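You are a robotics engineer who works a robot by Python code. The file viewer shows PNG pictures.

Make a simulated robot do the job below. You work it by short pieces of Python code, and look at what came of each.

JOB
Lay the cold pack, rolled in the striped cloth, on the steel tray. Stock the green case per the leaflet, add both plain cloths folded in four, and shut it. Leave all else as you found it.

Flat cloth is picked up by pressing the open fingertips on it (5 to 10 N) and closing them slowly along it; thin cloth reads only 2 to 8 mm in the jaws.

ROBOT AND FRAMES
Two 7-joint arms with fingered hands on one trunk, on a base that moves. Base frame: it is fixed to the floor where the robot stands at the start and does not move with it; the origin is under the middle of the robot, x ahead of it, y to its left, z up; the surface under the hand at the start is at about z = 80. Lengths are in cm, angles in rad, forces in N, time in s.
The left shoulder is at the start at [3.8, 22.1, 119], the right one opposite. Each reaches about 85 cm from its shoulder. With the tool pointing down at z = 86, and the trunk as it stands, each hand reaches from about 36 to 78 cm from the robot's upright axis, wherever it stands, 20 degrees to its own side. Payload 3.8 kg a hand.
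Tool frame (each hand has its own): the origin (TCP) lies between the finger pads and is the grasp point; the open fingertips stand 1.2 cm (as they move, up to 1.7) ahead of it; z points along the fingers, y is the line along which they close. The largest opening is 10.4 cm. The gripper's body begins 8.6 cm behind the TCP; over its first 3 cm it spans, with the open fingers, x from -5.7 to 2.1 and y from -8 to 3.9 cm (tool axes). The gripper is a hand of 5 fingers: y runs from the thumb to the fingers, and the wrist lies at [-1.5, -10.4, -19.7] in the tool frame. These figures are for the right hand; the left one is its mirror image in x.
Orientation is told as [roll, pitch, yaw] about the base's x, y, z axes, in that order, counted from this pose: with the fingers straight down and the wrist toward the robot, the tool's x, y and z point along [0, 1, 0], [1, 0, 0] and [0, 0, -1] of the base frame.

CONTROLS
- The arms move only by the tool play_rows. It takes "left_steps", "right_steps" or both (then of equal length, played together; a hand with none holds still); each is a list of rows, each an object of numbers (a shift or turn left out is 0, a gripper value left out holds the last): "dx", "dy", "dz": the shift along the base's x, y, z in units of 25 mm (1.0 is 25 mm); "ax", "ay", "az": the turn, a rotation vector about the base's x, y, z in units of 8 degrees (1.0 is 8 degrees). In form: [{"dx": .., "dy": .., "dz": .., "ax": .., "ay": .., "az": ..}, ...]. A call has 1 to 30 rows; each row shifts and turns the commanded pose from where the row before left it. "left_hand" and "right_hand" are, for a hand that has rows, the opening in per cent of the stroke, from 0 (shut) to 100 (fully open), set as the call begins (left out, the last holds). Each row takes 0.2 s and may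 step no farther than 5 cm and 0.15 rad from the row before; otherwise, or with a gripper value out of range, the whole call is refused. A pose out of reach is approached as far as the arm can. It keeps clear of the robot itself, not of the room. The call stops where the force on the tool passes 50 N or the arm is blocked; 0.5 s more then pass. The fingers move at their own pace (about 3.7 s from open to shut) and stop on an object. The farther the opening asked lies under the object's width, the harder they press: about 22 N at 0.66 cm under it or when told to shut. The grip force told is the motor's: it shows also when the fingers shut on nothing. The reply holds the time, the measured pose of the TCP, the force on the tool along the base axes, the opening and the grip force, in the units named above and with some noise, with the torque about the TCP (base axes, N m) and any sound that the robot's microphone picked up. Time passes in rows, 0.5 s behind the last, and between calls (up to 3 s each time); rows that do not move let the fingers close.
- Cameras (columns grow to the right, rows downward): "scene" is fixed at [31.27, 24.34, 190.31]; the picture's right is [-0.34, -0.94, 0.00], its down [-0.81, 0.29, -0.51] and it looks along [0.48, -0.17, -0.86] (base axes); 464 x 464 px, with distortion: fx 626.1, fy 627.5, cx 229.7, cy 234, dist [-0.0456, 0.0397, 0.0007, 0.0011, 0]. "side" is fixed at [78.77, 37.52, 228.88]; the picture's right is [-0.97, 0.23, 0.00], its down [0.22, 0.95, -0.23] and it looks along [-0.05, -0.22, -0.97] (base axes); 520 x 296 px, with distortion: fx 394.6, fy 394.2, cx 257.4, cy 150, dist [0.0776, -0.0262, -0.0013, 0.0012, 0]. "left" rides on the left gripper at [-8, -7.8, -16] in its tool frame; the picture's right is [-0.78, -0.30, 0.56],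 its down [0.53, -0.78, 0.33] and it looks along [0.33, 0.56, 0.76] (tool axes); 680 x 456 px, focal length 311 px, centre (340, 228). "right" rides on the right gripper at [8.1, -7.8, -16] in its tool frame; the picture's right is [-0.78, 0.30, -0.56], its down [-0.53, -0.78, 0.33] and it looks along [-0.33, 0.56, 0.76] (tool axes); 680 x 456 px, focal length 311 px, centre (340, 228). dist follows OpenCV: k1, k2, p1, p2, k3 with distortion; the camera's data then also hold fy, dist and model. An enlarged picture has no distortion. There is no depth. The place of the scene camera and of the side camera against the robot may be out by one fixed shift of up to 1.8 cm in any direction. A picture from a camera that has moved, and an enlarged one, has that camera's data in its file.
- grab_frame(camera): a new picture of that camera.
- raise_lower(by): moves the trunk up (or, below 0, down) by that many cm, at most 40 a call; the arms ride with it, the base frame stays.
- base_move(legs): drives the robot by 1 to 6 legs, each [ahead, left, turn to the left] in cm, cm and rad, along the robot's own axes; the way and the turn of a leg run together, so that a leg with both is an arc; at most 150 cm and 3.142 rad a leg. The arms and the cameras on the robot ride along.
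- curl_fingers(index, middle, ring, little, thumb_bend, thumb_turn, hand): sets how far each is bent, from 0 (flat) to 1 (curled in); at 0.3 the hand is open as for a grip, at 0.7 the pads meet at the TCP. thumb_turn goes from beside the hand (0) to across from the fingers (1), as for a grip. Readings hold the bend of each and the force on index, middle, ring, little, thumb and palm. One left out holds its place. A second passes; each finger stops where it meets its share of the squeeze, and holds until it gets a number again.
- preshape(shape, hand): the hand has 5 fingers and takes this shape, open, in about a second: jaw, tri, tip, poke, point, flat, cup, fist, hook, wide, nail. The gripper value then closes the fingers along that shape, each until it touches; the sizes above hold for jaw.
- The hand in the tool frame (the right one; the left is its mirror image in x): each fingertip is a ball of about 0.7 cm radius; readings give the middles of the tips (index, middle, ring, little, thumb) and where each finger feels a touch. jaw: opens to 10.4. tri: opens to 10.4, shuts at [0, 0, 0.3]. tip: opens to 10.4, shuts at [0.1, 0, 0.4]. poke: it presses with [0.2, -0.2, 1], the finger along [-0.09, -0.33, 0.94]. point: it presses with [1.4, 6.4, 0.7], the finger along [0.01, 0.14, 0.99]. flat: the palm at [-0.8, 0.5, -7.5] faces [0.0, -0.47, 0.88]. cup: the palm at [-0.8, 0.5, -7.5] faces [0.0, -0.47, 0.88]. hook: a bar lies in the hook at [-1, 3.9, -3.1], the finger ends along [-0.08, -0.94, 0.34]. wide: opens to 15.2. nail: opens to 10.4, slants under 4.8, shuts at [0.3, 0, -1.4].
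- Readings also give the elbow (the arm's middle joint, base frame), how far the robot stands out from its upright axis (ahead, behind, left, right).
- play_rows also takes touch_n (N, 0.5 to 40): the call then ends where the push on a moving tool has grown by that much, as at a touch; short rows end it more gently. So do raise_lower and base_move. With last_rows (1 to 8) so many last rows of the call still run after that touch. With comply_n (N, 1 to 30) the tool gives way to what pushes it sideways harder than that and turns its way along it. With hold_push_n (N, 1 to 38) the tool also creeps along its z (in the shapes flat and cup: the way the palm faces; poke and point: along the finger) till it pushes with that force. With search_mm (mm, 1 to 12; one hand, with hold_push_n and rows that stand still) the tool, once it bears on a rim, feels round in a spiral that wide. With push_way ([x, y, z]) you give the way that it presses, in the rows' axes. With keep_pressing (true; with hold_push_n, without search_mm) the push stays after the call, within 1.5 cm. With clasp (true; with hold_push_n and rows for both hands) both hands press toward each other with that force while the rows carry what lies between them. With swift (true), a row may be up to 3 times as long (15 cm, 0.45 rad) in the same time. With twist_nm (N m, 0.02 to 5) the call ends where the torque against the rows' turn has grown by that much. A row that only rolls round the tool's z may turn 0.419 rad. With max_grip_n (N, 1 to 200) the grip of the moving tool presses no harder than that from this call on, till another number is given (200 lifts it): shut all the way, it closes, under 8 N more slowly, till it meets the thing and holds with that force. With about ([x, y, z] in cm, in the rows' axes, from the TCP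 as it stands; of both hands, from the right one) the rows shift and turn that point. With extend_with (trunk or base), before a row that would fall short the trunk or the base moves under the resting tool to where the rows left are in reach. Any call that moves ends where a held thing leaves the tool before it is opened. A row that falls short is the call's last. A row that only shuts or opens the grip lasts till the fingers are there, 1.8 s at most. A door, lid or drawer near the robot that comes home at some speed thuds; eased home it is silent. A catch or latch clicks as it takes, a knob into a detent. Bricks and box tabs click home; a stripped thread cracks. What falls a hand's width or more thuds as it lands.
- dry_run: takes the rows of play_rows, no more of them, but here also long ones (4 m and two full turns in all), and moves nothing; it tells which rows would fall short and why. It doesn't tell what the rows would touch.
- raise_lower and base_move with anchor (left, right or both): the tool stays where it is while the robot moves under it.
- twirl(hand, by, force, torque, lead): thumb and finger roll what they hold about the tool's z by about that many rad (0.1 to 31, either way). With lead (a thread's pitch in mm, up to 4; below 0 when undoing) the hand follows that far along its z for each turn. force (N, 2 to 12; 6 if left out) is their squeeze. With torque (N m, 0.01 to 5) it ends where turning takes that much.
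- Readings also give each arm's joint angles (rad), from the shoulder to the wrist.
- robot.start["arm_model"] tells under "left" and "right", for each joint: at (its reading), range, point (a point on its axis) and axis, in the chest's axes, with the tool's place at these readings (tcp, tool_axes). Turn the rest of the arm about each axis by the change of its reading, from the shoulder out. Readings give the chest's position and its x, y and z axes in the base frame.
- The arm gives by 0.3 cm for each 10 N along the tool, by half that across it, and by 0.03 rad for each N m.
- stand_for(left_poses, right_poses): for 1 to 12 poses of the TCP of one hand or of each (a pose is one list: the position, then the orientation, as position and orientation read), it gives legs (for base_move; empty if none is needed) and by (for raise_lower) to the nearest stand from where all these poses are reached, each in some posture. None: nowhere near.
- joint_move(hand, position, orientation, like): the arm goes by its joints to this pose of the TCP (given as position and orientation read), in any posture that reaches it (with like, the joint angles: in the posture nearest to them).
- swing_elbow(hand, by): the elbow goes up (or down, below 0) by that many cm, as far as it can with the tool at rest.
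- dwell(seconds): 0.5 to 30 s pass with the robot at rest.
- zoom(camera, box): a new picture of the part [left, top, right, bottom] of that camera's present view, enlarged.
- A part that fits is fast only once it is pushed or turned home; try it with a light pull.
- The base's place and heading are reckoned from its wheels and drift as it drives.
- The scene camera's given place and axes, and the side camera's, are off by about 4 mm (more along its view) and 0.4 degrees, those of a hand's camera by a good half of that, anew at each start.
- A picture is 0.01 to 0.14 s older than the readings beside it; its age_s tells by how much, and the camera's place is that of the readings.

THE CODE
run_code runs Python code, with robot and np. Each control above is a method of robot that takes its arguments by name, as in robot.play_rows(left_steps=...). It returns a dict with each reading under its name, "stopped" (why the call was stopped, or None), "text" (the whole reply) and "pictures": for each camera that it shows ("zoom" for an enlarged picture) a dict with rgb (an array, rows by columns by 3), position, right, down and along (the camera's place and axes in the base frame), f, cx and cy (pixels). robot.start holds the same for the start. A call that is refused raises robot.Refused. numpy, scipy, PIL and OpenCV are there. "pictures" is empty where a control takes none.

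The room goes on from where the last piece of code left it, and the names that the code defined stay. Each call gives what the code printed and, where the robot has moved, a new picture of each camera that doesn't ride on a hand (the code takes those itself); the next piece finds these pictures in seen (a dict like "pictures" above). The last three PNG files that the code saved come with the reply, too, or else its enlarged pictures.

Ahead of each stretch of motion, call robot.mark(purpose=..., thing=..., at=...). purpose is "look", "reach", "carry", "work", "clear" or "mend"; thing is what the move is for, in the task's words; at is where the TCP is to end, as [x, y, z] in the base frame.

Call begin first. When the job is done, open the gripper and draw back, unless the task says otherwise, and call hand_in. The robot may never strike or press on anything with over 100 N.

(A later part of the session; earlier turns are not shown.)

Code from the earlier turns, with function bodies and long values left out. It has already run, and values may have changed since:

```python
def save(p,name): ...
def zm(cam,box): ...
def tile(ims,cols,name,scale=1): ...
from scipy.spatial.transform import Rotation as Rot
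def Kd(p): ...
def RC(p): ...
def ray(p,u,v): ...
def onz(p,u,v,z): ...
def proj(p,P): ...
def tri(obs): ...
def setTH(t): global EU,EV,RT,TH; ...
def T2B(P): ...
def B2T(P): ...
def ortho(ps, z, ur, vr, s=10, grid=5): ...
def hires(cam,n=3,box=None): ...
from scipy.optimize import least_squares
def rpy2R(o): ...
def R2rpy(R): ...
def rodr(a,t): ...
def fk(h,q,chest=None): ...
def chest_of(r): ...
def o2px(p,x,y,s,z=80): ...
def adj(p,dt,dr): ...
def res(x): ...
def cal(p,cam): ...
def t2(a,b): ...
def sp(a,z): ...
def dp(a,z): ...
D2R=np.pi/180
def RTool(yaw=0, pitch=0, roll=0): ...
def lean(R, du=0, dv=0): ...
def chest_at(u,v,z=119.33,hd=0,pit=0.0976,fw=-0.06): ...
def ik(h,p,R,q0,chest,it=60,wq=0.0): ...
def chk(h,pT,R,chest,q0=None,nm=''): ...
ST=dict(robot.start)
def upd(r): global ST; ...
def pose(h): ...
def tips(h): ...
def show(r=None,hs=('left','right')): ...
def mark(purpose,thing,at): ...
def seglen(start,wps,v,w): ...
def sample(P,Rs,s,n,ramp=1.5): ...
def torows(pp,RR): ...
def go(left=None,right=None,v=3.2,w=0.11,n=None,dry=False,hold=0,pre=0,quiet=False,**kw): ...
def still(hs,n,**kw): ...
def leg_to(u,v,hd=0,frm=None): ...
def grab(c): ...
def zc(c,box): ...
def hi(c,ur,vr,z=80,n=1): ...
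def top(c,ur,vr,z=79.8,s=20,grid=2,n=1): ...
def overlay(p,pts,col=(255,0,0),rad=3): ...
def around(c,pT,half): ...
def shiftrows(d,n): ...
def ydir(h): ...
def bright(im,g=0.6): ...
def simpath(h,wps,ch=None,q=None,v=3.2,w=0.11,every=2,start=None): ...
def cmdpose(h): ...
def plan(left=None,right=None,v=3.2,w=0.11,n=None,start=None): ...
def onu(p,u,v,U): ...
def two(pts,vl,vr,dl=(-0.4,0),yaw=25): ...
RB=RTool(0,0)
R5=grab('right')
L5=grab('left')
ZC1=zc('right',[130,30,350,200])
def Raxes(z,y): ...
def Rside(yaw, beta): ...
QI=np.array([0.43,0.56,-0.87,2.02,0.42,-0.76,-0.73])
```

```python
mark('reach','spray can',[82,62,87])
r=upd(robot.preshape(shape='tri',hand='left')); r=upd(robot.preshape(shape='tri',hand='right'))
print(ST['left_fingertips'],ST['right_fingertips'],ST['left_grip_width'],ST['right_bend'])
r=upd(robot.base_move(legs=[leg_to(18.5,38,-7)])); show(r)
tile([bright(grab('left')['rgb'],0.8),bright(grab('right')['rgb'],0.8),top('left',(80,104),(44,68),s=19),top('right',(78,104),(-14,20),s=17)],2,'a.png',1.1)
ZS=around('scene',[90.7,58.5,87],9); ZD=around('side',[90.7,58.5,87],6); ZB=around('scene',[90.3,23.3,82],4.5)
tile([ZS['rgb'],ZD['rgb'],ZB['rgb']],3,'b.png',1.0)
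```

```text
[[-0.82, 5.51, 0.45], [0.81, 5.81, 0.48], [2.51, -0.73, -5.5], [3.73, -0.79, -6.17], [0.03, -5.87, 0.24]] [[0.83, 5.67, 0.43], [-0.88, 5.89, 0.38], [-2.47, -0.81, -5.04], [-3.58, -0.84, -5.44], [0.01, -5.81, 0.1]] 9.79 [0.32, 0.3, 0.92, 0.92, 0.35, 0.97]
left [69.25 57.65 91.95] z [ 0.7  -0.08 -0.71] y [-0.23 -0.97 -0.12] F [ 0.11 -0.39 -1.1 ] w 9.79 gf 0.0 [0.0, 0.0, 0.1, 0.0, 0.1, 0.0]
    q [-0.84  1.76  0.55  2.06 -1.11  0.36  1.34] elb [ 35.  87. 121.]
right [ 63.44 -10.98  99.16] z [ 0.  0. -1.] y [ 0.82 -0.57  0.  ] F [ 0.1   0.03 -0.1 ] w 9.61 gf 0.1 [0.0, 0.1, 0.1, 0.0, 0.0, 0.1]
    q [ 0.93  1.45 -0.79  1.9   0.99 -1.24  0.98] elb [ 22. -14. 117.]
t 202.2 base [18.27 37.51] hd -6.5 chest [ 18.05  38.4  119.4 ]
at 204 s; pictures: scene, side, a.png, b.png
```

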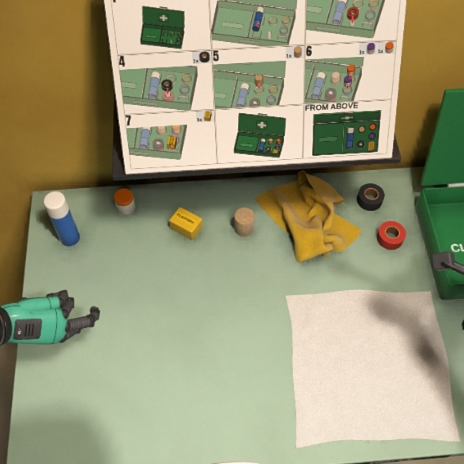

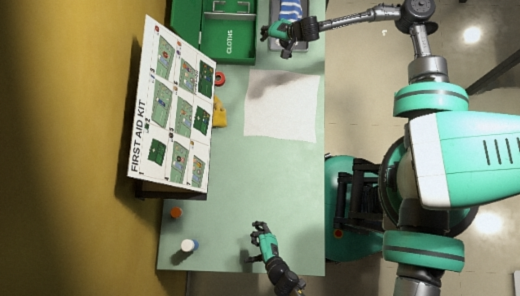

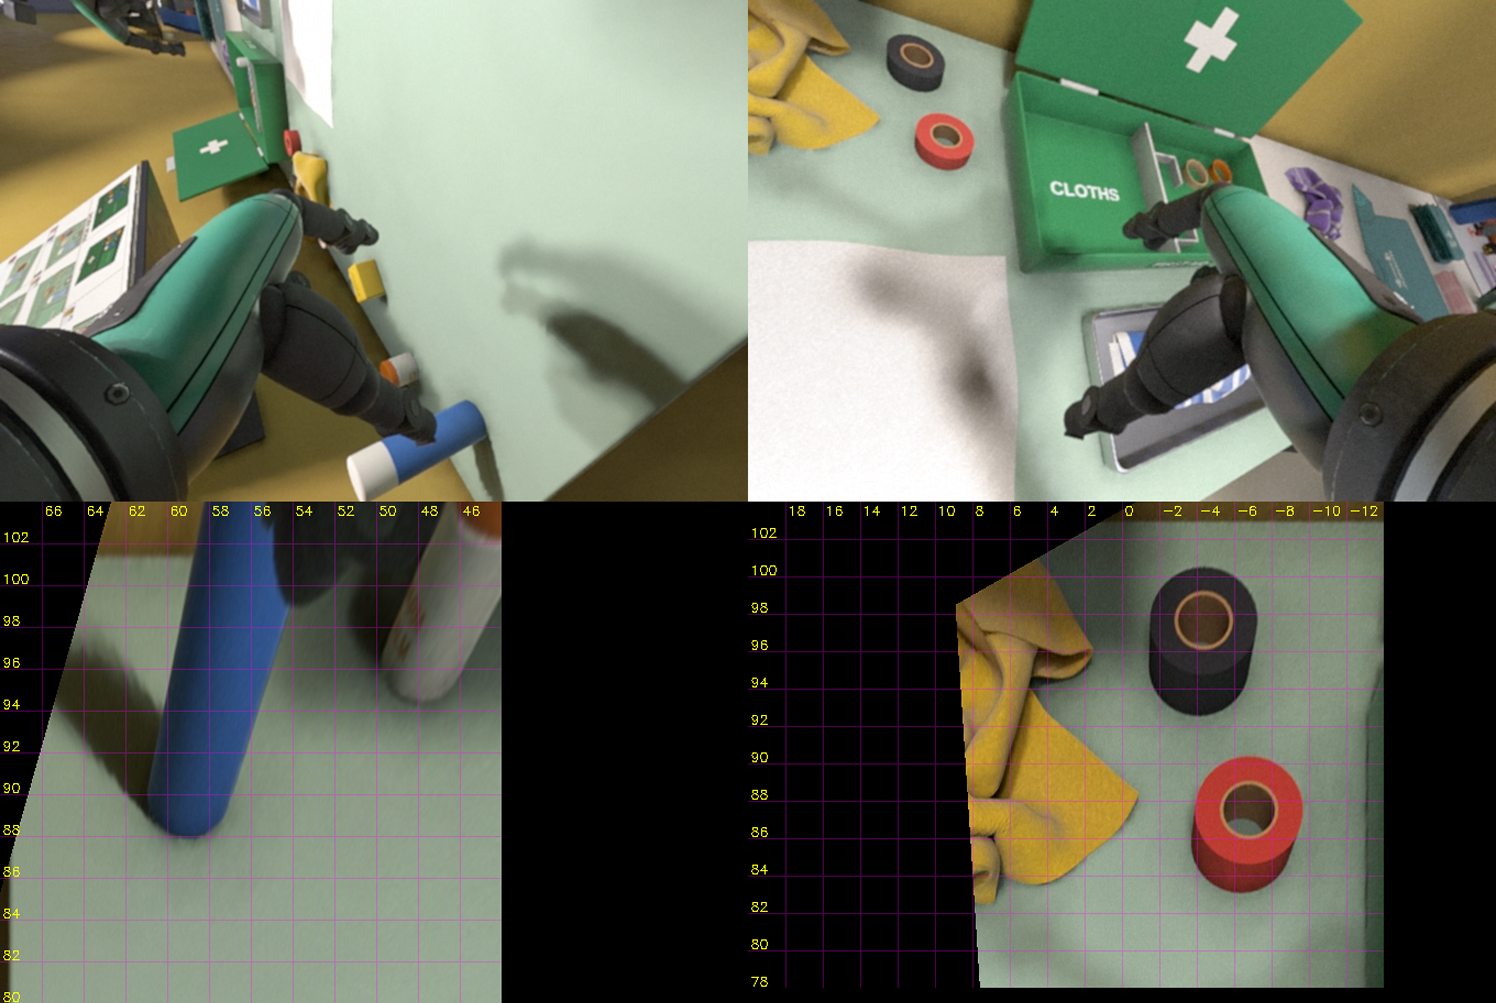

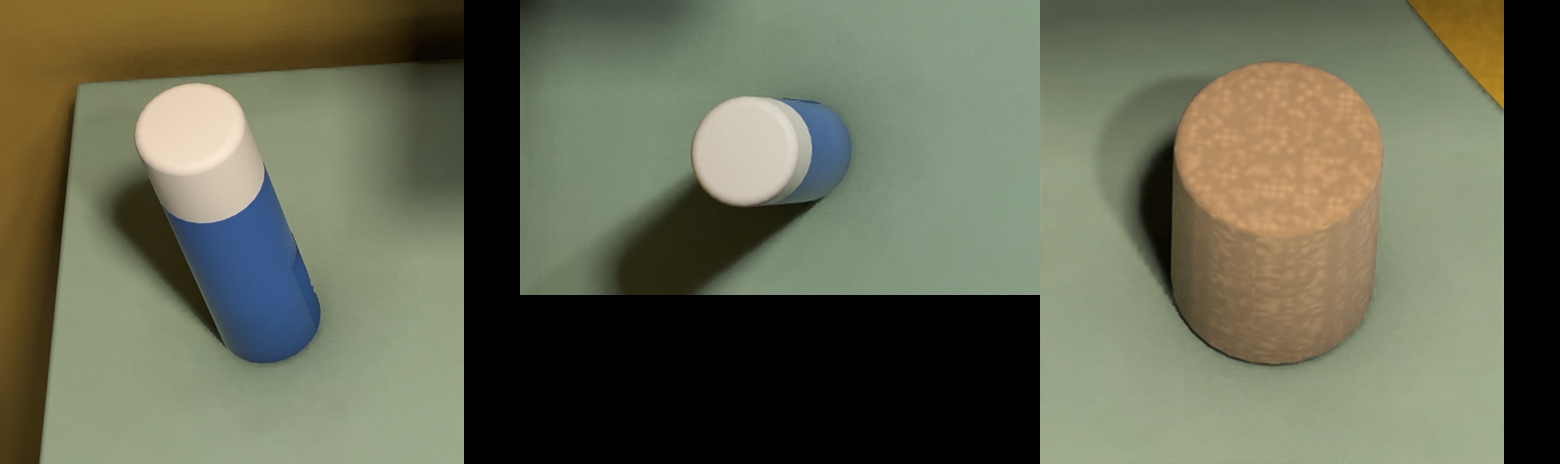

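```python
_t=np.linspace(0,2*np.pi,361)[:-1]
def rayT(p,x,y):
    o,r=ray(p,x,y); return B2T(o),B2T(r)
def sil(o,r,c,R,z0,z1,f):
    # signed gap between a ray and a rounded upright cylinder (0 on the outline)
    best=1e9
    a=np.cross(r,[0,0,1.]); a/=np.linalg.norm(a); b=np.cross(r,a)
    P=np.concatenate([np.stack([c[0]+(R-f)*np.cos(_t),c[1]+(R-f)*np.sin(_t),np.full_like(_t,z)],1) for z in (z0+f,z1-f)])-o
    Q=np.stack([P@a,P@b],1)
    D=np.stack([np.cos(_t),np.sin(_t)],1)
    return (-(Q@D.T).max(0)).max()-f
def fitcyl(obs,c,R,z0,z1,f=0.3,free='cRt'):
    rays=[rayT(p,x,y) for p,pts in obs for x,y in pts]
    def un(x):
        x=list(x); cc=[x.pop(0),x.pop(0)] if 'c' in free else c
        return cc,(x.pop(0) if 'R' in free else R),(x.pop(0) if 'b' in free else z0),(x.pop(0) if 't' in free else z1)
    x0=(list(c) if 'c' in free else [])+([R] if 'R' in free else [])+([z0] if 'b' in free else [])+([z1] if 't' in free else [])
    s=least_squares(lambda x:[sil(o,r,*un(x),f) for o,r in rays],x0,diff_step=1e-4)
    cc,R_,a,b=un(s.x); print('c',np.array(cc),'R %.2f z0 %.2f z1 %.2f h %.2f'%(R_,a,b,b-a),'rms %.3f'%np.sqrt(np.mean(s.fun**2))); return cc,R_,a,b
fitcyl([(ZS,[(227,348),(265,363),(300,352),(321,318),(135,135),(158,94),(195,83),(232,98),(245,123),(166,213),(265,167)])],[90.7,58.4],2,79.7,93.7,0.4)
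fitcyl([(ZD,[(172,152),(190,110),(230,96),(190,194),(228,207),(332,150),(318,115),(315,188)])],[90.7,58.4],2,79.7,93.5,0.4,'cR')
fitcyl([(ZB,[(134,150),(170,82),(238,61),(310,85),(343,150),(131,270),(165,338),(233,365),(305,338),(335,280)])],[90.3,23.3],2,79.7,84.7,0.15)
for nm,pT,hf in [('o',[97.5,47.2,82],4),('r',[85.9,-5.8,81.5],4.5),('k',[95.5,-4.2,81.5],4.5),('p',[91.7,35,81.5],5)]: globals()['Z_'+nm]=around('scene',pT,hf)
tile([bright(Z_o['rgb']),Z_r['rgb'],bright(Z_k['rgb']),Z_p['rgb']],2,'a.png',1.0)
```

```text
c [90.93 58.58] R 1.97 z0 79.70 z1 93.99 h 14.29 rms 0.033
c [90.91 58.62] R 2.00 z0 79.70 z1 93.50 h 13.80 rms 0.024
c [90.62 23.2 ] R 2.00 z0 79.70 z1 84.60 h 4.90 rms 0.015
at 206 s; pictures: a.png
```

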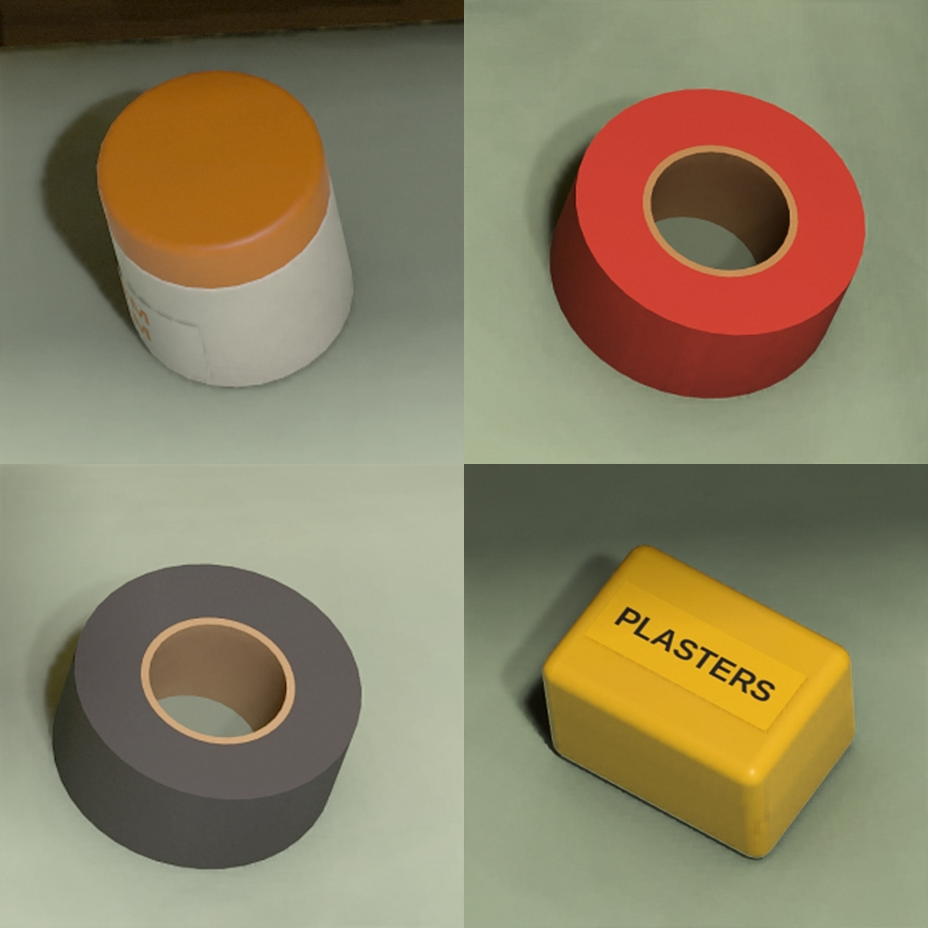

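```python
fitcyl([(Z_o,[(97,175),(130,102),(210,71),(295,97),(325,150),(125,310),(165,366),(235,387),(315,362),(353,295)])],[97.5,47.2],1.9,79.7,84.3,0.25)
fitcyl([(Z_r,[(112,195),(150,118),(240,89),(345,125),(401,225),(86,262),(130,352),(248,398),(335,370),(378,305)])],[85.9,-5.8],2.7,79.7,82.7,0.03)
fitcyl([(Z_k,[(75,200),(115,128),(203,100),(305,135),(361,230),(53,275),(95,362),(208,405),(293,378),(333,322)])],[95.5,-4.2],2.7,79.7,82.7,0.03)
print('hole',np.linalg.norm(onz(Z_r,187,205,82.6)-onz(Z_r,326,218,82.6)))
for z in (83.1,83.3,83.5): print([B2T(onz(Z_p,*a,z))[:2] for a in [(178,76),(390,190),(289,328),(74,208)]])
print([B2T(onz(Z_p,*a,79.7))[:2] for a in [(86,288),(297,402),(396,270)]])
RS=Rside(-18,0)
zS=B2T(RS[:,2]); print(zS,B2T(RS[:,1]))
PS=np.array([90.3,59.0,86.6])
Lw=[([74,64,92],Rside(-16,22)),(PS-6.5*zS,RS)]
RBd=RTool(10,7)
Rw=[([75,8,96],RTool(-5,4)),([88.5,22.8,89],RBd)]
simpath('left',Lw,every=3); simpath('right',Rw,every=3)
go(left=Lw,right=Rw,dry=True)
```

```text
c [97.66 47.33] R 1.95 z0 79.70 z1 83.96 h 4.26 rms 0.027
c [85.93 -6.16] R 2.68 z0 79.70 z1 82.24 h 2.54 rms 0.033
c [95.43 -3.78] R 2.66 z0 79.70 z1 82.20 h 2.50 rms 0.016
hole 2.5834013032902687
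[array([94.76, 35.94]), array([91.5 , 31.54]), array([88.25, 33.85]), array([91.57, 38.27])]
[array([94.63, 35.93]), array([91.38, 31.54]), array([88.13, 33.84]), array([91.45, 38.25])]
[array([94.49, 35.92]), array([91.25, 31.54]), array([88.01, 33.84]), array([91.32, 38.24])]
[array([91.65, 38.29]), array([88.42, 33.84]), array([91.58, 31.53])]
[ 0.95 -0.31  0.  ] [-0.31 -0.95  0.  ]
0 [69.25 57.65 91.95] e 0.0 0.00 [-0.84  1.76  0.55  2.06 -1.11  0.36  1.34] elb [ 35.  87. 121.] wr [ 59.  69. 108.]
3 [71.14 62.39 91.99] e 0.0 0.00 [-1.03  1.6   0.69  1.94 -0.45  0.39  0.43] elb [ 31.  88. 118.] wr [ 58.  76. 105.]
6 [75.53 63.92 91.67] e 0.0 0.00 [-1.14  1.8   0.58  1.68  0.59  0.64 -0.64] elb [ 36.  87. 119.] wr [61. 79. 99.]
9 [83.11 61.56 87.24] e 8.9 0.10 [-1.15  2.56  0.    1.34  1.67  1.34 -1.17] elb [ 50.  73. 124.] wr [69. 77. 97.]
10 [84.12 61.01 86.6 ] e 11.1 0.12 [-1.15  2.57  0.03  1.32  1.68  1.34 -1.19] elb [ 50.  73. 124.] wr [70. 76. 97.]
0 [ 63.44 -10.98  99.16] e 0.0 0.00 [ 0.93  1.45 -0.79  1.9   0.99 -1.24  0.98] elb [ 22. -13. 117.] wr [ 54.  -6. 119.]
3 [66.73 -4.73 98.59] e 0.0 0.00 [ 0.96  1.3  -0.8   1.92  0.91 -1.27  0.92] elb [ 25. -12. 114.] wr [ 56.  -1. 118.]
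6 [71.35  2.82 97.24] e 0.0 0.00 [ 1.01  1.07 -0.86  1.85  0.83 -1.26  0.81] elb [ 31. -10. 111.] wr [ 60.   4. 116.]
9 [76.37  9.79 95.49] e 0.0 0.00 [ 1.07  0.85 -0.93  1.69  0.78 -1.19  0.67] elb [ 36.  -6. 109.] wr [ 64.   9. 114.]
12 [81.86 16.24 92.86] e 0.0 0.00 [ 1.13  0.6  -1.    1.43  0.72 -1.08  0.57] elb [ 41.  -1. 108.] wr [ 70.  14. 111.]
15 [87.81 22.18 89.42] e 0.0 0.00 [ 1.21  0.32 -1.05  1.01  0.75 -0.89  0.38] elb [ 45.   6. 108.] wr [ 75.  19. 108.]
16 [88.5 22.8 89. ] e 0.0 0.00 [ 1.22  0.28 -1.05  0.94  0.77 -0.86  0.34] elb [ 45.   8. 108.] wr [ 76.  19. 107.]
16 rows; ['left hand would fall short: row 13, 14, 15, 16 (row 13: joint 1 at its end (1 is at the shoulder); short by 0.9 cm and 0.017 rad; another posture of the arm reaches the last pose; with extend_with the robot looks for a place from which the rows are in reach)']
at 208 s; pictures: scene, side
```

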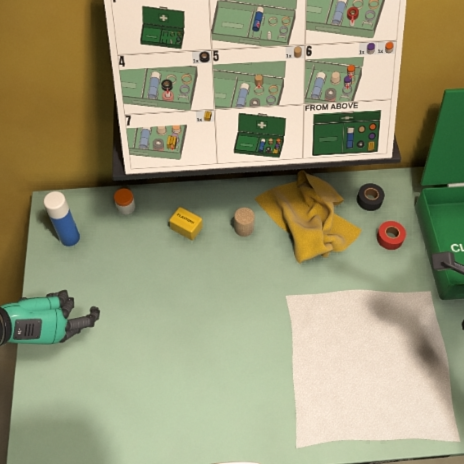

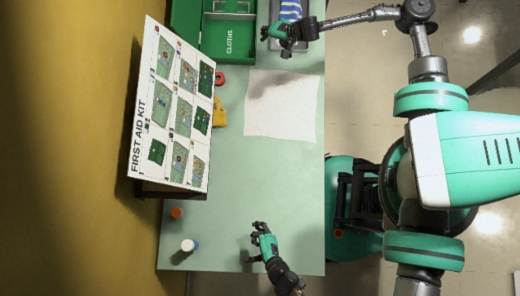

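```python
ch=chest_of(ST)
def jsim(h,q1,n=8):
    q0=np.array(ST[h+'_joint angles']); cam=np.array([-8 if h=='left' else 8,-7.8,-16])
    for t in np.linspace(0,1,n):
        p,R,P,A=fk(h,q0+(np.array(q1)-q0)*t,chest_of(ST)); print(B2T(p),'cam',B2T(p+R@cam).round(),'elb',B2T(P[3]).round(),'wr',B2T(P[5]).round())
PA=np.array([77,63.5,92]); RA=Rside(-18,10)
qa=chk('left',PA,RA,ch,[0.6,0.9,-1.0,1.5,0.2,0.5,-0.5])
jsim('left',qa)
simpath('left',[(PS-6.5*zS,RS),(PS,RS)],q=qa,start={'left':(PA,RA)})
```

```text
left [77.  63.5 92. ] err 0.0 0.00 q [ 0.53  1.32 -0.88  1.59  0.07  0.65 -0.41] margin 0.92 j4 elb [ 33.  87. 111.] wr [62. 79. 97.]
[69.25 57.66 92.  ] cam [54. 68. 99.] elb [ 35.  87. 121.] wr [ 59.  69. 108.]
[70.23 62.01 91.61] cam [55. 72. 98.] elb [ 33.  88. 120.] wr [ 59.  73. 108.]
[70.86 65.03 91.2 ] cam [55. 76. 97.] elb [ 31.  88. 119.] wr [ 59.  76. 106.]
[71.47 66.7  90.8 ] cam [56. 78. 95.] elb [ 30.  89. 118.] wr [ 59.  79. 105.]
[72.31 67.12 90.54] cam [57. 79. 93.] elb [ 30.  89. 116.] wr [ 59.  80. 103.]
[73.51 66.52 90.58] cam [58. 79. 90.] elb [ 30.  88. 114.] wr [ 60.  81. 101.]
[75.09 65.21 91.04] cam [60. 78. 88.] elb [ 31.  88. 112.] wr [61. 80. 99.]
[77.  63.5 92. ] cam [63. 76. 87.] elb [ 33.  87. 111.] wr [62. 79. 97.]
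0 [77.  63.5 92. ] e 0.0 0.00 [ 0.53  1.32 -0.88  1.59  0.07  0.65 -0.41] elb [ 33.  87. 111.] wr [62. 79. 97.]
2 [79.63 62.55 88.86] e 0.0 0.00 [ 0.56  1.13 -0.89  1.39  0.02  0.73 -0.49] elb [ 35.  84. 107.] wr [64. 78. 92.]
4 [84.12 61.01 86.6 ] e 0.0 0.00 [ 0.67  0.88 -0.9   1.06 -0.05  0.87 -0.57] elb [ 39.  79. 103.] wr [69. 77. 88.]
6 [89.35 59.3  86.6 ] e 0.0 0.00 [ 0.87  0.67 -0.97  0.7  -0.13  0.98 -0.52] elb [ 44.  74. 103.] wr [74. 75. 88.]
7 [90.3 59.  86.6] e 0.0 0.00 [ 0.91  0.62 -0.98  0.61 -0.15  1.01 -0.51] elb [ 45.  73. 103.] wr [75. 75. 88.]
at 208 s; pictures: none, as the robot has not moved
```

```python
RS=Rside(-22,0); zS=B2T(RS[:,2]); RA=Rside(-20,10); PA=np.array([77,64.5,92])
qa=chk('left',PA,RA,ch,[0.6,0.9,-1.0,1.5,0.2,0.5,-0.5])
r=upd(robot.joint_move(hand='left',position=[float(a) for a in T2B(PA)],orientation=[float(a) for a in R2rpy(RA)],like=[float(a) for a in qa])); show(r,['left'])
PS=np.array([90.2,59.1,86.7])
Lw=[([80.5,63.2,89],Rside(-21,4)),(PS-5.5*zS,RS)]
Rw=[([75,8,96],RTool(-5,4)),([89.3,23.1,88.5],RBd)]
r=go(left=Lw,right=Rw,left_hand=70,right_hand=64)
print(tips('left')[[0,1,4]],tips('right')[[0,1,4]])
ZL=zc('left',[150,30,600,400]); ZR=around('right',[90.6,23.2,84],7)
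tile([overlay(ZL,tips('left')),bright(overlay(ZR,tips('right'))),around('side',[84,64,86],16)['rgb']],2,'a.png',1.15)
```

```text
left [77.  64.5 92. ] err 0.0 0.00 q [ 0.55  1.31 -0.89  1.54  0.03  0.73 -0.37] margin 0.98 j4 elb [ 33.  87. 111.] wr [63. 81. 97.]
left [76.96 64.43 92.  ] z [ 0.93 -0.33 -0.17] y [-0.34 -0.94 -0.  ] F [-1.   -2.36 -1.9 ] w 9.79 gf 0.1 [0.0, 0.0, 0.1, 0.0, 0.0, 0.0]
    q [-1.18  1.95  0.47  1.52  0.81  0.9  -0.85] elb [ 39.  85. 120.]
t 213.8 base [18.17 37.46] hd -6.6 chest [ 17.91  37.98 119.52]
  > left hand out of reach, approached as far as the arm can: row 5 (row 5: joint 1 at its end (1 is at the shoulder); short by 0.7 cm and 0.017 rad)
  > left joints allow a turn about the tool's z of: [1.222, 0.0]
  > right joints allow a turn about the tool's z of: [2.618, -2.618]
left [78.49 64.04 90.65] z [ 0.93 -0.34 -0.13] y [-0.35 -0.94 -0.  ] F [-0.93 -2.23 -1.8 ] w 7.21 gf 0.0 [0.0, 0.0, 0.0, 0.1, 0.0, 0.0]
    q [-1.15  2.38  0.02  1.41  1.38  1.28 -1.07] elb [ 47.  77. 123.]
right [69.8   0.48 97.67] z [ 0.04 -0.01 -1.  ] y [ 0.95 -0.3   0.04] F [0. 0. 0.] w 6.48 gf 0.0 [0.0, 0.1, 0.1, 0.0, 0.1, 0.0]
    q [ 0.99  1.13 -0.83  1.89  0.84 -1.28  0.85] elb [ 29. -11. 112.]
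t 215.8 base [18.17 37.46] hd -6.6 chest [ 17.95  37.97 119.42]
[[77.29 59.87 89.71]
 [77.4  59.69 91.35]
 [80.35 68.17 90.68]] [[73.96  0.1  97.4 ]
 [73.33 -1.56 97.45]
 [65.95  1.76 97.18]]
at 216 s; pictures: scene, side, a.png
```

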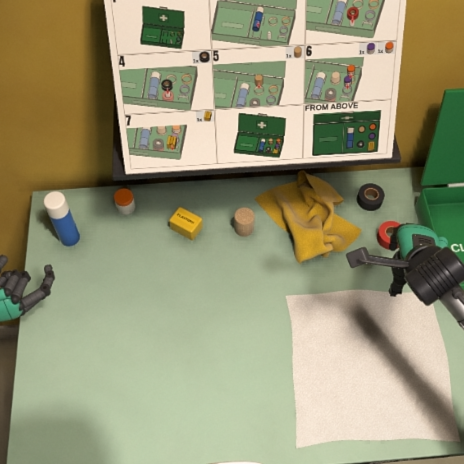

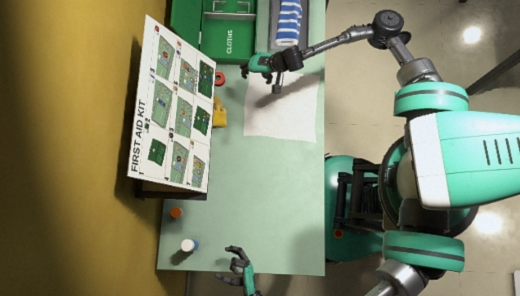

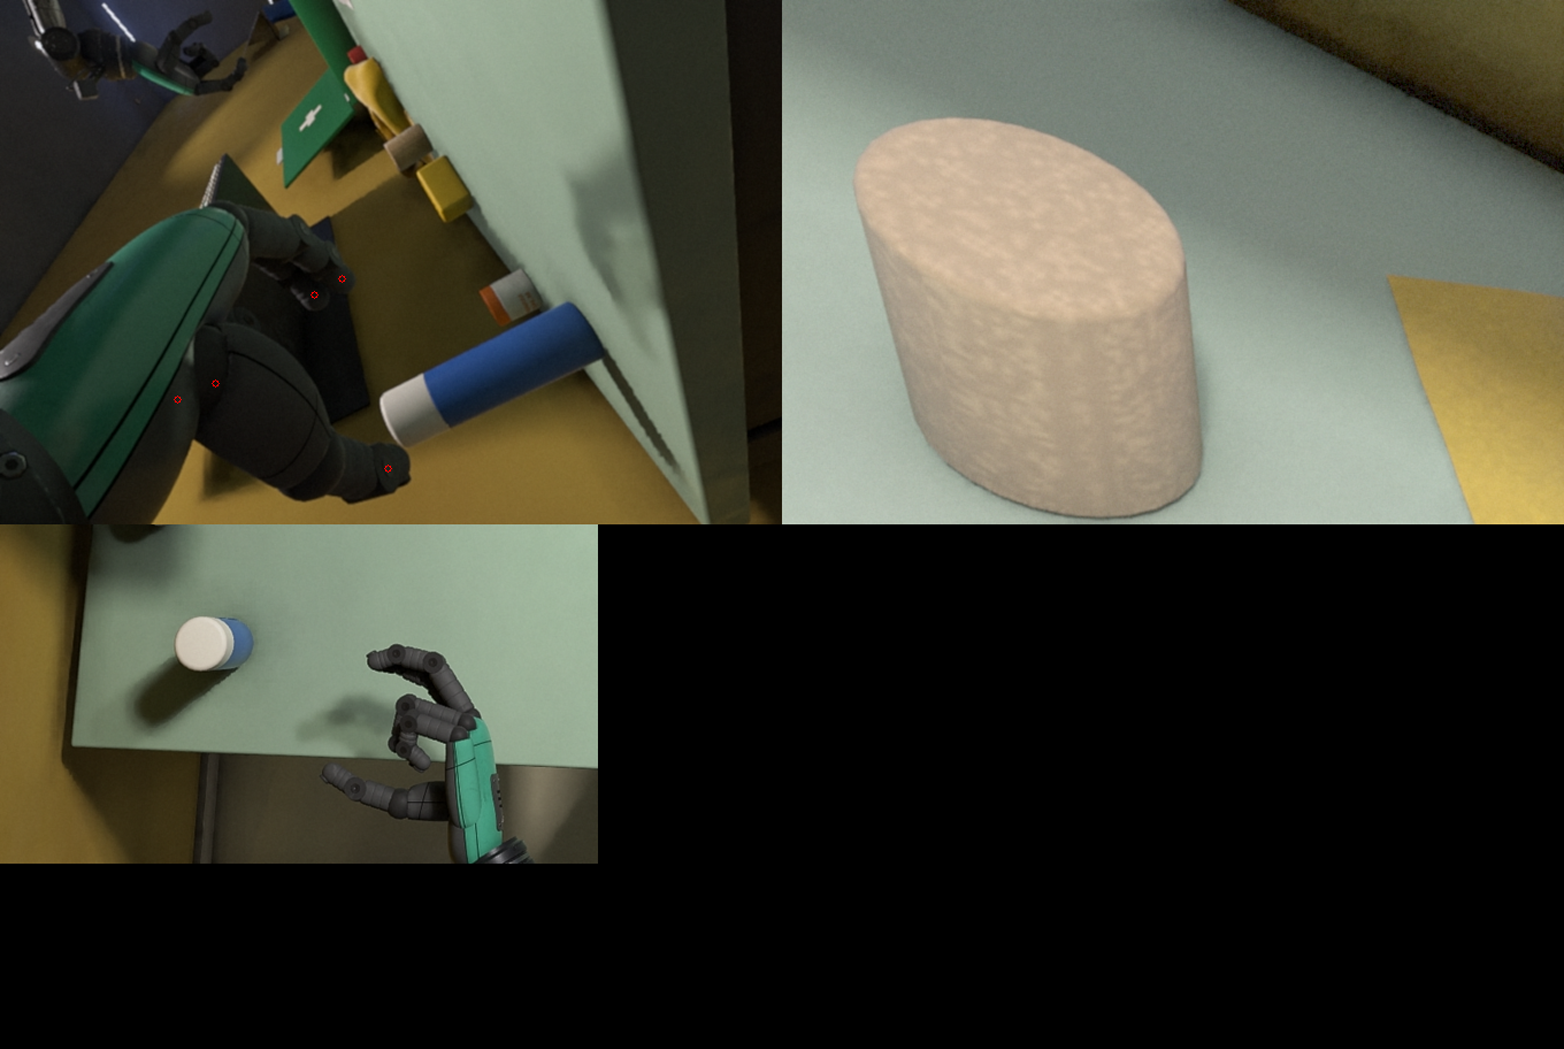

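```python
print(r['text'][-600:])
ch=chest_of(ST)
for P_ in ([80,68,88],[79,66,87.5]):
    qa=chk('left',P_,RS,ch,[0.6,0.9,-1.0,1.5,0.2,0.5,-0.5]); jsim('left',qa)
    go(left=[(P_,RS)],dry=True)
```

```text
ps: [[0.88, 4.07, 0.44], [-0.89, 3.97, 0.37], [-2.47, -0.69, -5.55], [-3.69, -0.86, -6.19], [0.06, -4.07, 0.33]]
right_joint angles: [0.988, 1.133, -0.827, 1.885, 0.843, -1.281, 0.853]
right_elbow: [24.91, -18.5, 111.59]
left joints allow a turn about the tool's z of: [1.222, 0.0]
right joints allow a turn about the tool's z of: [2.618, -2.618]
trunk travel left (down, up): [-26.7, 19.0]
robot x, y, heading: [27.57, 31.2, -0.388]
stands out: [62.0, 36.0, 53.0, 55.0]
chest position: [27.49, 31.75, 119.42]
chest axes: [[0.9236, -0.371, -0.0969], [0.3727, 0.9279, -0.0002], [0.09, -0.036, 0.9953]]
 left [80 68 88] err 0.0 0.00 q [ 0.6   1.03 -0.87  1.03 -0.03  1.1  -0.53] margin 0.91 j6 elb [ 37.  82. 105.] wr [66. 85. 89.]
[78.52 64.02 90.74] cam [65. 77. 85.] elb [ 47.  77. 123.] wr [64. 81. 95.]
[78.92 74.44 97.04] cam [65. 87. 91.] elb [ 42.  82. 126.] wr [ 63.  89. 101.]
[ 76.72  82.82 100.07] cam [62. 95. 94.] elb [ 37.  85. 125.] wr [ 59.  96. 104.]
[73.86 87.99 99.46] cam [59. 99. 93.] elb [ 33.  87. 123.] wr [ 55. 100. 103.]
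[72.22 89.08 96.07] cam [57. 99. 89.] elb [ 30.  88. 118.] wr [ 54. 101.  99.]
[72.89 85.76 91.73] cam [58. 96. 84.] elb [ 30.  88. 113.] wr [55. 99. 94.]
[75.83 78.4  88.52] cam [62. 90. 81.] elb [ 32.  86. 108.] wr [59. 93. 90.]
[80. 68. 88.] cam [68. 81. 80.] elb [ 37.  82. 105.] wr [66. 85. 89.]
3 rows; ['left hand would fall short: row 1, 2, 3 (row 1: joint 1 at its end (1 is at the shoulder); short by 1.0 cm and 0.035 rad; another posture of the arm reaches the last pose; with extend_with the robot looks for a place from which the rows are in reach)']
 left [79.  66.  87.5] err 0.0 0.00 q [ 0.55  1.05 -0.86  1.13  0.    1.03 -0.57] margin 0.98 j6 elb [ 36.  83. 105.] wr [65. 83. 89.]
[78.52 64.02 90.74] cam [65. 77. 85.] elb [ 47.  77. 123.] wr [64. 81. 95.]
[78.65 74.02 96.35] cam [65. 87. 91.] elb [ 42.  82. 126.] wr [ 63.  89. 101.]
[76.44 81.93 98.91] cam [62. 94. 93.] elb [ 37.  85. 125.] wr [ 59.  95. 103.]
[73.69 86.66 98.13] cam [59. 97. 92.] elb [ 33.  87. 123.] wr [ 55.  99. 102.]
[72.08 87.39 94.86] cam [57. 98. 88.] elb [ 30.  88. 118.] wr [54. 99. 98.]
[72.62 83.85 90.79] cam [58. 94. 84.] elb [ 30.  88. 113.] wr [55. 97. 94.]
[75.25 76.4  87.86] cam [61. 88. 80.] elb [ 32.  86. 108.] wr [59. 91. 90.]
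[79.  66.  87.5] cam [67. 79. 79.] elb [ 36.  83. 105.] wr [65. 83. 89.]
3 rows; ['left hand would fall short: row 1, 2, 3 (row 1: joint 1 at its end (1 is at the shoulder); short by 0.8 cm and 0.035 rad; another posture of the arm reaches the last pose; with extend_with the robot looks for a place from which the rows are in reach)']
at 216 s; pictures: scene, side
```

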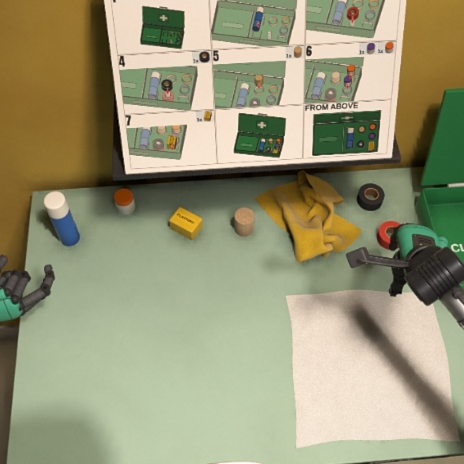

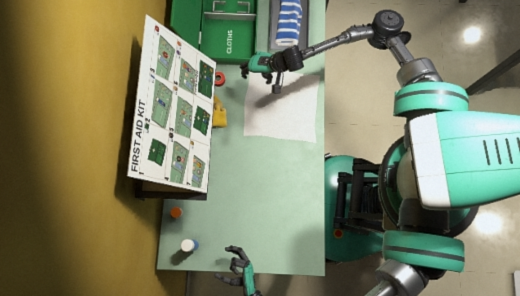

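```python
q0=np.array(ST['left_joint angles'])
for P_ in ([74,60,88.5],[70,62,88],[72,64,87],[76,62,90]):
    for R_,nm in ((RS,'b0'),(Rside(-22,8),'b8')):
        q,ep,er,P=ik('left',T2B(P_),R_,[0.6,0.9,-1.0,1.5,0.2,0.5,-0.5],ch,120,0.3)
        X=[fk('left',q0+(q-q0)*t,ch) for t in np.linspace(0,1,15)]
        print(P_,nm,q,'max tcp v %.0f wrist v %.0f'%(max(B2T(x[0])[1] for x in X),max(B2T(x[2][5])[1] for x in X)),'cam',B2T(X[-1][0]+X[-1][1]@[-8,-7.8,-16]).round(1))
        go(left=[(P_,R_)],dry=True)
```

```text
[74, 60, 88.5] b0 [ 0.35  1.18 -0.8   1.53  0.15  0.8  -0.74] max tcp v 81 wrist v 94 cam [62.1 73.2 80.5]
4 rows; ['left hand would fall short: row 2, 3, 4 (row 2: joint 1 at its end (1 is at the shoulder); short by 2.4 cm and 0.052 rad; another posture of the arm reaches the last pose; with extend_with the robot looks for a place from which the rows are in reach)']
[74, 60, 88.5] b8 [ 0.43  1.25 -0.87  1.59  0.09  0.7  -0.56] max tcp v 80 wrist v 93 cam [61.2 73.6 82.8]
4 rows; ['every row is in reach']
[70, 62, 88] b0 [ 0.21  1.3  -0.78  1.61  0.3   0.86 -0.88] max tcp v 79 wrist v 93 cam [58.1 75.2 80. ]
5 rows; ['left hand would fall short: row 2, 3, 4 (row 2: joint 1 at its end (1 is at the shoulder); short by 2.3 cm and 0.035 rad; another posture of the arm reaches the last pose; with extend_with the robot looks for a place from which the rows are in reach)']
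[70, 62, 88] b8 [ 0.27  1.37 -0.83  1.68  0.26  0.75 -0.72] max tcp v 79 wrist v 92 cam [57.2 75.6 82.3]
5 rows; ['every row is in reach']
[72, 64, 87] b0 [ 0.27  1.23 -0.78  1.47  0.2   0.92 -0.78] max tcp v 82 wrist v 95 cam [60.1 77.2 79. ]
4 rows; ['left hand would fall short: row 1, 2, 3 (row 1: joint 1 at its end (1 is at the shoulder); short by 0.9 cm and 0.017 rad; another posture of the arm reaches the last pose; with extend_with the robot looks for a place from which the rows are in reach)']
[72, 64, 87] b8 [ 0.34  1.31 -0.85  1.54  0.16  0.82 -0.63] max tcp v 81 wrist v 94 cam [59.2 77.6 81.3]
4 rows; ['left hand would fall short: row 2, 3 (row 2: joint 1 at its end (1 is at the shoulder); short by 2.0 cm and 0.017 rad; another posture of the arm reaches the last pose; with extend_with the robot looks for a place from which the rows are in reach)']
[76, 62, 90] b0 [ 0.43  1.18 -0.82  1.45  0.12  0.85 -0.65] max tcp v 82 wrist v 95 cam [64.1 75.2 82. ]
3 rows; ['left hand would fall short: row 1, 2, 3 (row 1: joint 1 at its end (1 is at the shoulder); short by 0.7 cm and 0.017 rad; another posture of the arm reaches the last pose; with extend_with the robot looks for a place from which the rows are in reach)']
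[76, 62, 90] b8 [ 0.51  1.25 -0.89  1.52  0.04  0.75 -0.47] max tcp v 82 wrist v 94 cam [63.2 75.6 84.3]
3 rows; ['every row is in reach']
at 216 s; pictures: scene, side
```

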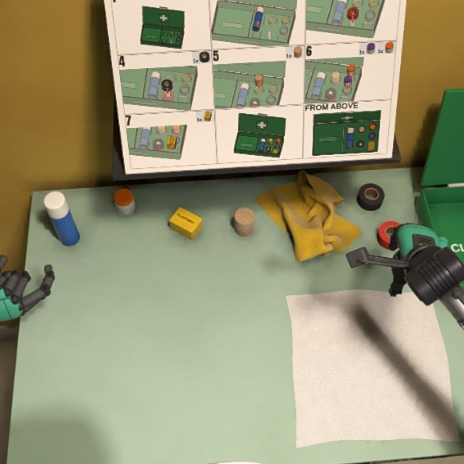

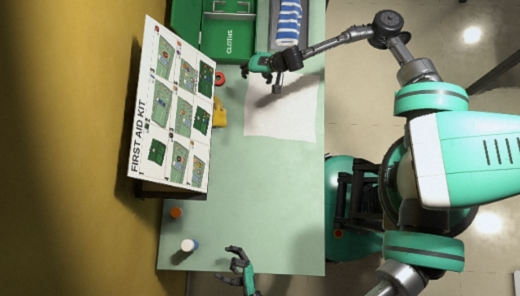

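```python
PA=np.array([74,64.5,88.5])
qa=chk('left',PA,RS,ch,[0.6,0.9,-1.0,1.5,0.2,0.5,-0.5])
mark('mend','spray can',PA)
try:
    r=upd(robot.joint_move(hand='left',position=[float(a) for a in T2B(PA)],orientation=[float(a) for a in R2rpy(RS)],like=[round(float(a),3) for a in qa])); show(r,['left'])
except robot.Refused as e: print('refused',e)
Lw=[(PS-5.5*zS,RS)]; Rw=[([89.3,23.1,88.5],RBd)]
go(left=Lw,right=Rw,dry=True)
```

```text
left [74.  64.5 88.5] err 0.0 0.00 q [ 0.35  1.22 -0.8   1.43  0.16  0.92 -0.71] margin 1.08 j6 elb [ 32.  85. 108.] wr [60. 82. 90.]
left [74.07 64.51 88.5 ] z [ 0.93 -0.38 -0.  ] y [-0.38 -0.93 -0.  ] F [-1.2  -2.41 -1.9 ] w 7.22 gf 0.1 [0.0, 0.0, 0.0, 0.0, 0.0, 0.1]
    q [ 0.31  1.2  -0.74  1.42  0.12  0.92 -0.68] elb [ 32.  85. 108.]
t 219.1 base [18.17 37.46] hd -6.6 chest [ 17.88  37.99 119.53]
12 rows; ['every row is in reach']
at 219 s; pictures: scene, side
```

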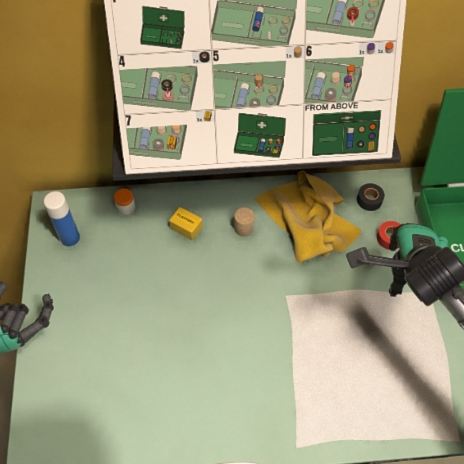

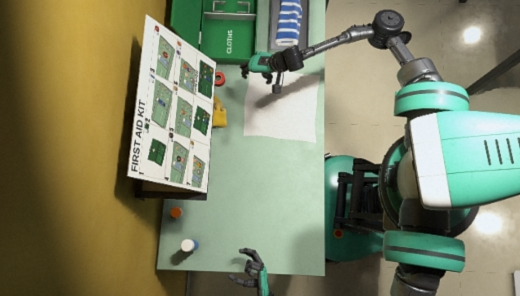

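```python
mark('reach','spray can',PS)
r=go(left=Lw,right=Rw)
print(tips('left')[[0,1,4]],tips('right')[[0,1,4]])
ZL=zc('left',[200,100,560,400]); ZR=around('right',[90.6,23.2,84],7); ZD=around('side',[86,63,86],12)
tile([bright(overlay(ZL,tips('left'))),bright(overlay(ZR,tips('right'))),overlay(ZD,tips('left'))],2,'a.png',1.0)
```

```text
> left joints allow a turn about the tool's z of: [1.222, -0.873]
  > right joints allow a turn about the tool's z of: [0.873, -0.524]
left [85.03 61.14 86.61] z [ 0.93 -0.37  0.  ] y [-0.37 -0.93  0.01] F [-1.24 -2.63 -1.3 ] w 7.22 gf 0.0 [0.1, 0.0, 0.0, 0.0, 0.0, 0.0]
    q [ 0.74  0.79 -0.89  0.86 -0.16  1.03 -0.5 ] elb [ 41.  77. 103.]
right [89.29 23.08 88.52] z [ 0.12  0.02 -0.99] y [0.98 0.17 0.12] F [ 0.14  0.25 -0.2 ] w 6.48 gf 0.1 [0.1, 0.1, 0.0, 0.1, 0.0, 0.0]
    q [ 1.23  0.21 -1.04  0.84  0.75 -0.84  0.31] elb [ 46.   9. 108.]
t 221.9 base [18.17 37.46] hd -6.6 chest [ 17.89  37.99 119.6 ]
[[83.83 56.95 85.76]
 [83.77 56.85 87.52]
 [86.99 65.23 86.64]] [[93.17 24.65 88.58]
 [93.37 22.89 88.64]
 [85.34 22.44 87.7 ]]
at 222 s; pictures: scene, side, a.png
```

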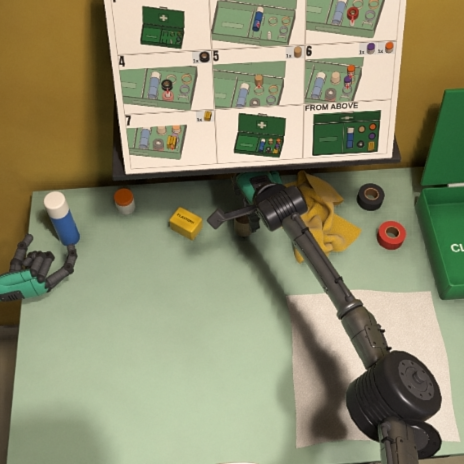

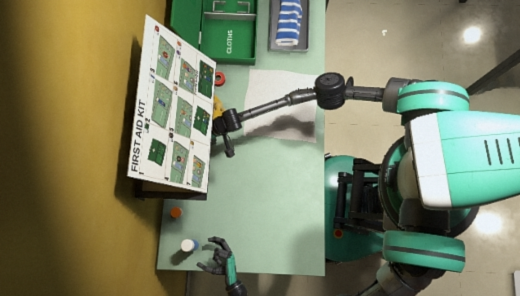

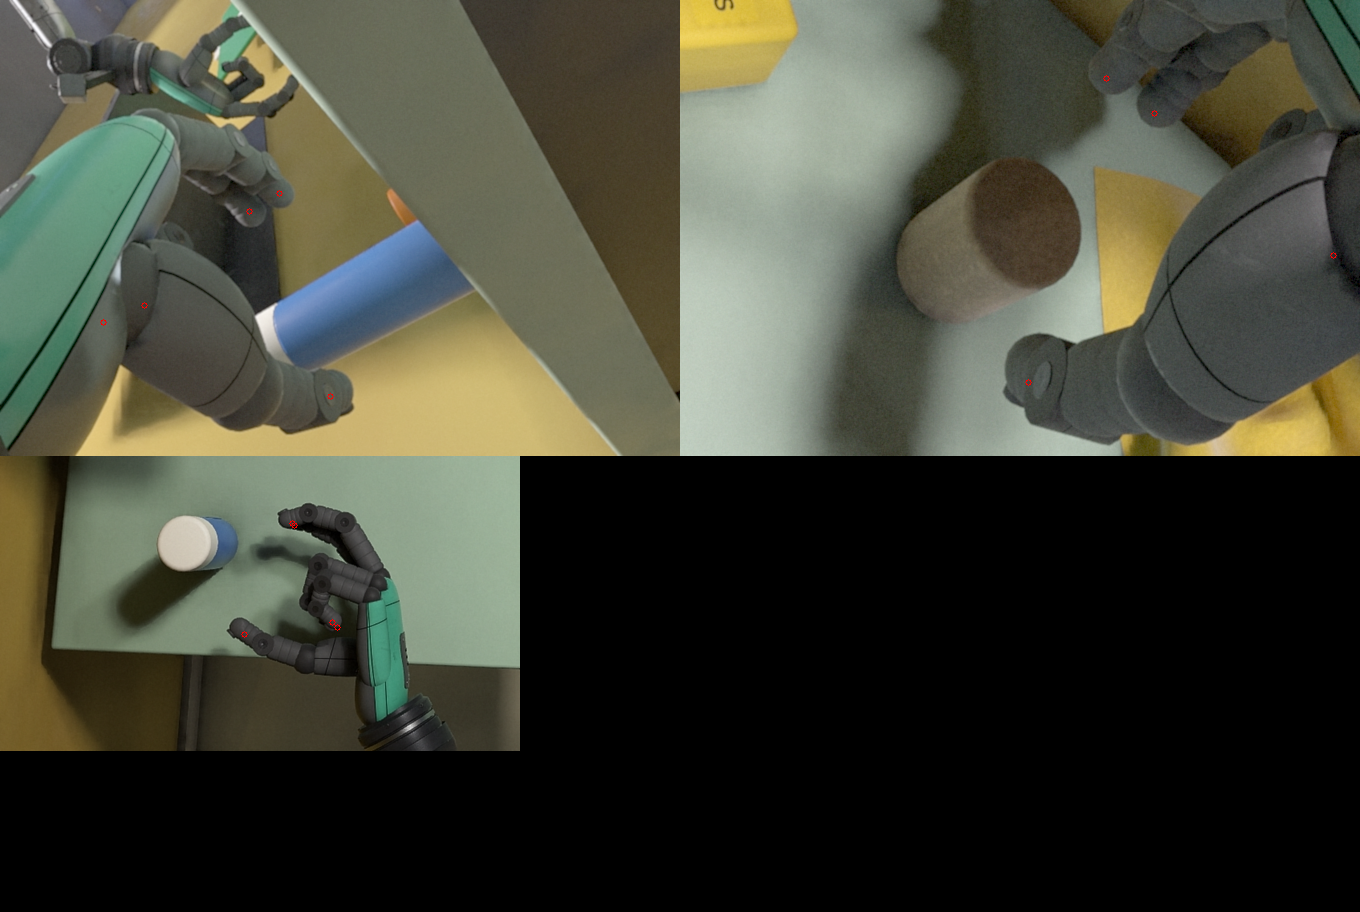

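```python
ob=[(ZR,[(340,157),(383,182),(401,230),(388,268),(308,163),(218,255),(233,302),(275,323),(240,209),(310,308)])]
fitcyl(ob,[90.6,23.2],2,80,84.9,0.15,'cbt'); cB,_,_,_=fitcyl(ob,[90.6,23.2],2,80,84.9,0.15,'c')
```

```text
c [90.66 23.34] R 2.00 z0 79.62 z1 84.52 h 4.90 rms 0.038
c [90.45 23.45] R 2.00 z0 80.00 z1 84.90 h 4.90 rms 0.060
at 222 s; pictures: none, as the robot has not moved
```

```python
PS=np.array([90.25,58.92,86.85]); PB=np.array([90.5,23.4,83.8])
r=go(left=[(PS,RS)],right=[([90.2,23.35,86.3],RBd),(PB,RBd)],v=1.3)
r=still(['left','right'],8,left_hand=0,right_hand=0,max_grip_n=14)
print(ST['left_fingertips'],ST['right_fingertips'])
ZL=zc('left',[200,100,560,400]); ZR=around('right',[90.6,23.2,83],6); ZD=around('side',[88,61,86],9)
tile([bright(overlay(ZL,tips('left'))),bright(overlay(ZR,tips('right'))),overlay(ZD,tips('left')),around('scene',[90,59,87],10)['rgb']],2,'a.png',1.0)
```

```text
> left joints allow a turn about the tool's z of: [1.222, 0.0]
  > right joints allow a turn about the tool's z of: [0.698, 0.0]
left [90.22 58.96 86.95] z [ 0.93 -0.37  0.  ] y [-0.37 -0.93 -0.  ] F [-1.14 -2.6  -1.7 ] w 7.22 gf 0.0 [0.0, 0.1, 0.0, 0.0, 0.0, 0.0]
    q [ 1.04  0.45 -0.94  0.21 -0.27  1.27 -0.51] elb [ 48.  68. 105.]
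right [90.53 23.37 83.78] z [ 0.12  0.02 -0.99] y [0.98 0.17 0.12] F [ 0.12 -0.07 -0.1 ] w 6.48 gf 0.1 [0.2, 0.0, 0.0, 0.1, 0.1, 0.0]
    q [ 1.23  0.07 -1.02  0.54  0.8  -0.68  0.17] elb [ 46.  13. 108.]
t 223.5 base [18.17 37.46] hd -6.6 chest [ 17.91  37.99 119.58]
  > left joints allow a turn about the tool's z of: [1.222, 0.0]
  > right joints allow a turn about the tool's z of: [0.698, 0.0]
left [90.22 58.97 86.88] z [ 0.93 -0.37  0.  ] y [-0.37 -0.93 -0.  ] F [-1.06 -2.89 -1.8 ] w 3.42 gf 13.4 [7.4, 6.3, 0.0, 0.0, 13.8, 0.0]
    q [ 1.04  0.45 -0.94  0.21 -0.27  1.27 -0.5 ] elb [ 48.  68. 105.]
right [90.52 23.36 83.76] z [ 0.12  0.02 -0.99] y [0.98 0.17 0.12] F [-0.03  0.1   0.1 ] w 3.26 gf 14.7 [6.5, 5.5, 0.0, 0.0, 12.5, 0.0]
    q [ 1.23  0.07 -1.02  0.54  0.8  -0.68  0.17] elb [ 46.  13. 108.]
t 227.0 base [18.17 37.46] hd -6.6 chest [ 17.92  37.99 119.57]
[[-0.97, 2.21, 0.49], [0.87, 2.11, 0.37], [2.53, -0.53, -6.46], [3.71, -0.59, -6.97], [-0.05, -2.73, 0.37]] [[0.86, 2.28, 0.33], [-0.87, 2.21, 0.35], [-2.46, -0.32, -6.65], [-3.74, -0.61, -7.02], [-0.04, -2.48, 0.28]]
at 227 s; pictures: scene, side, a.png
```

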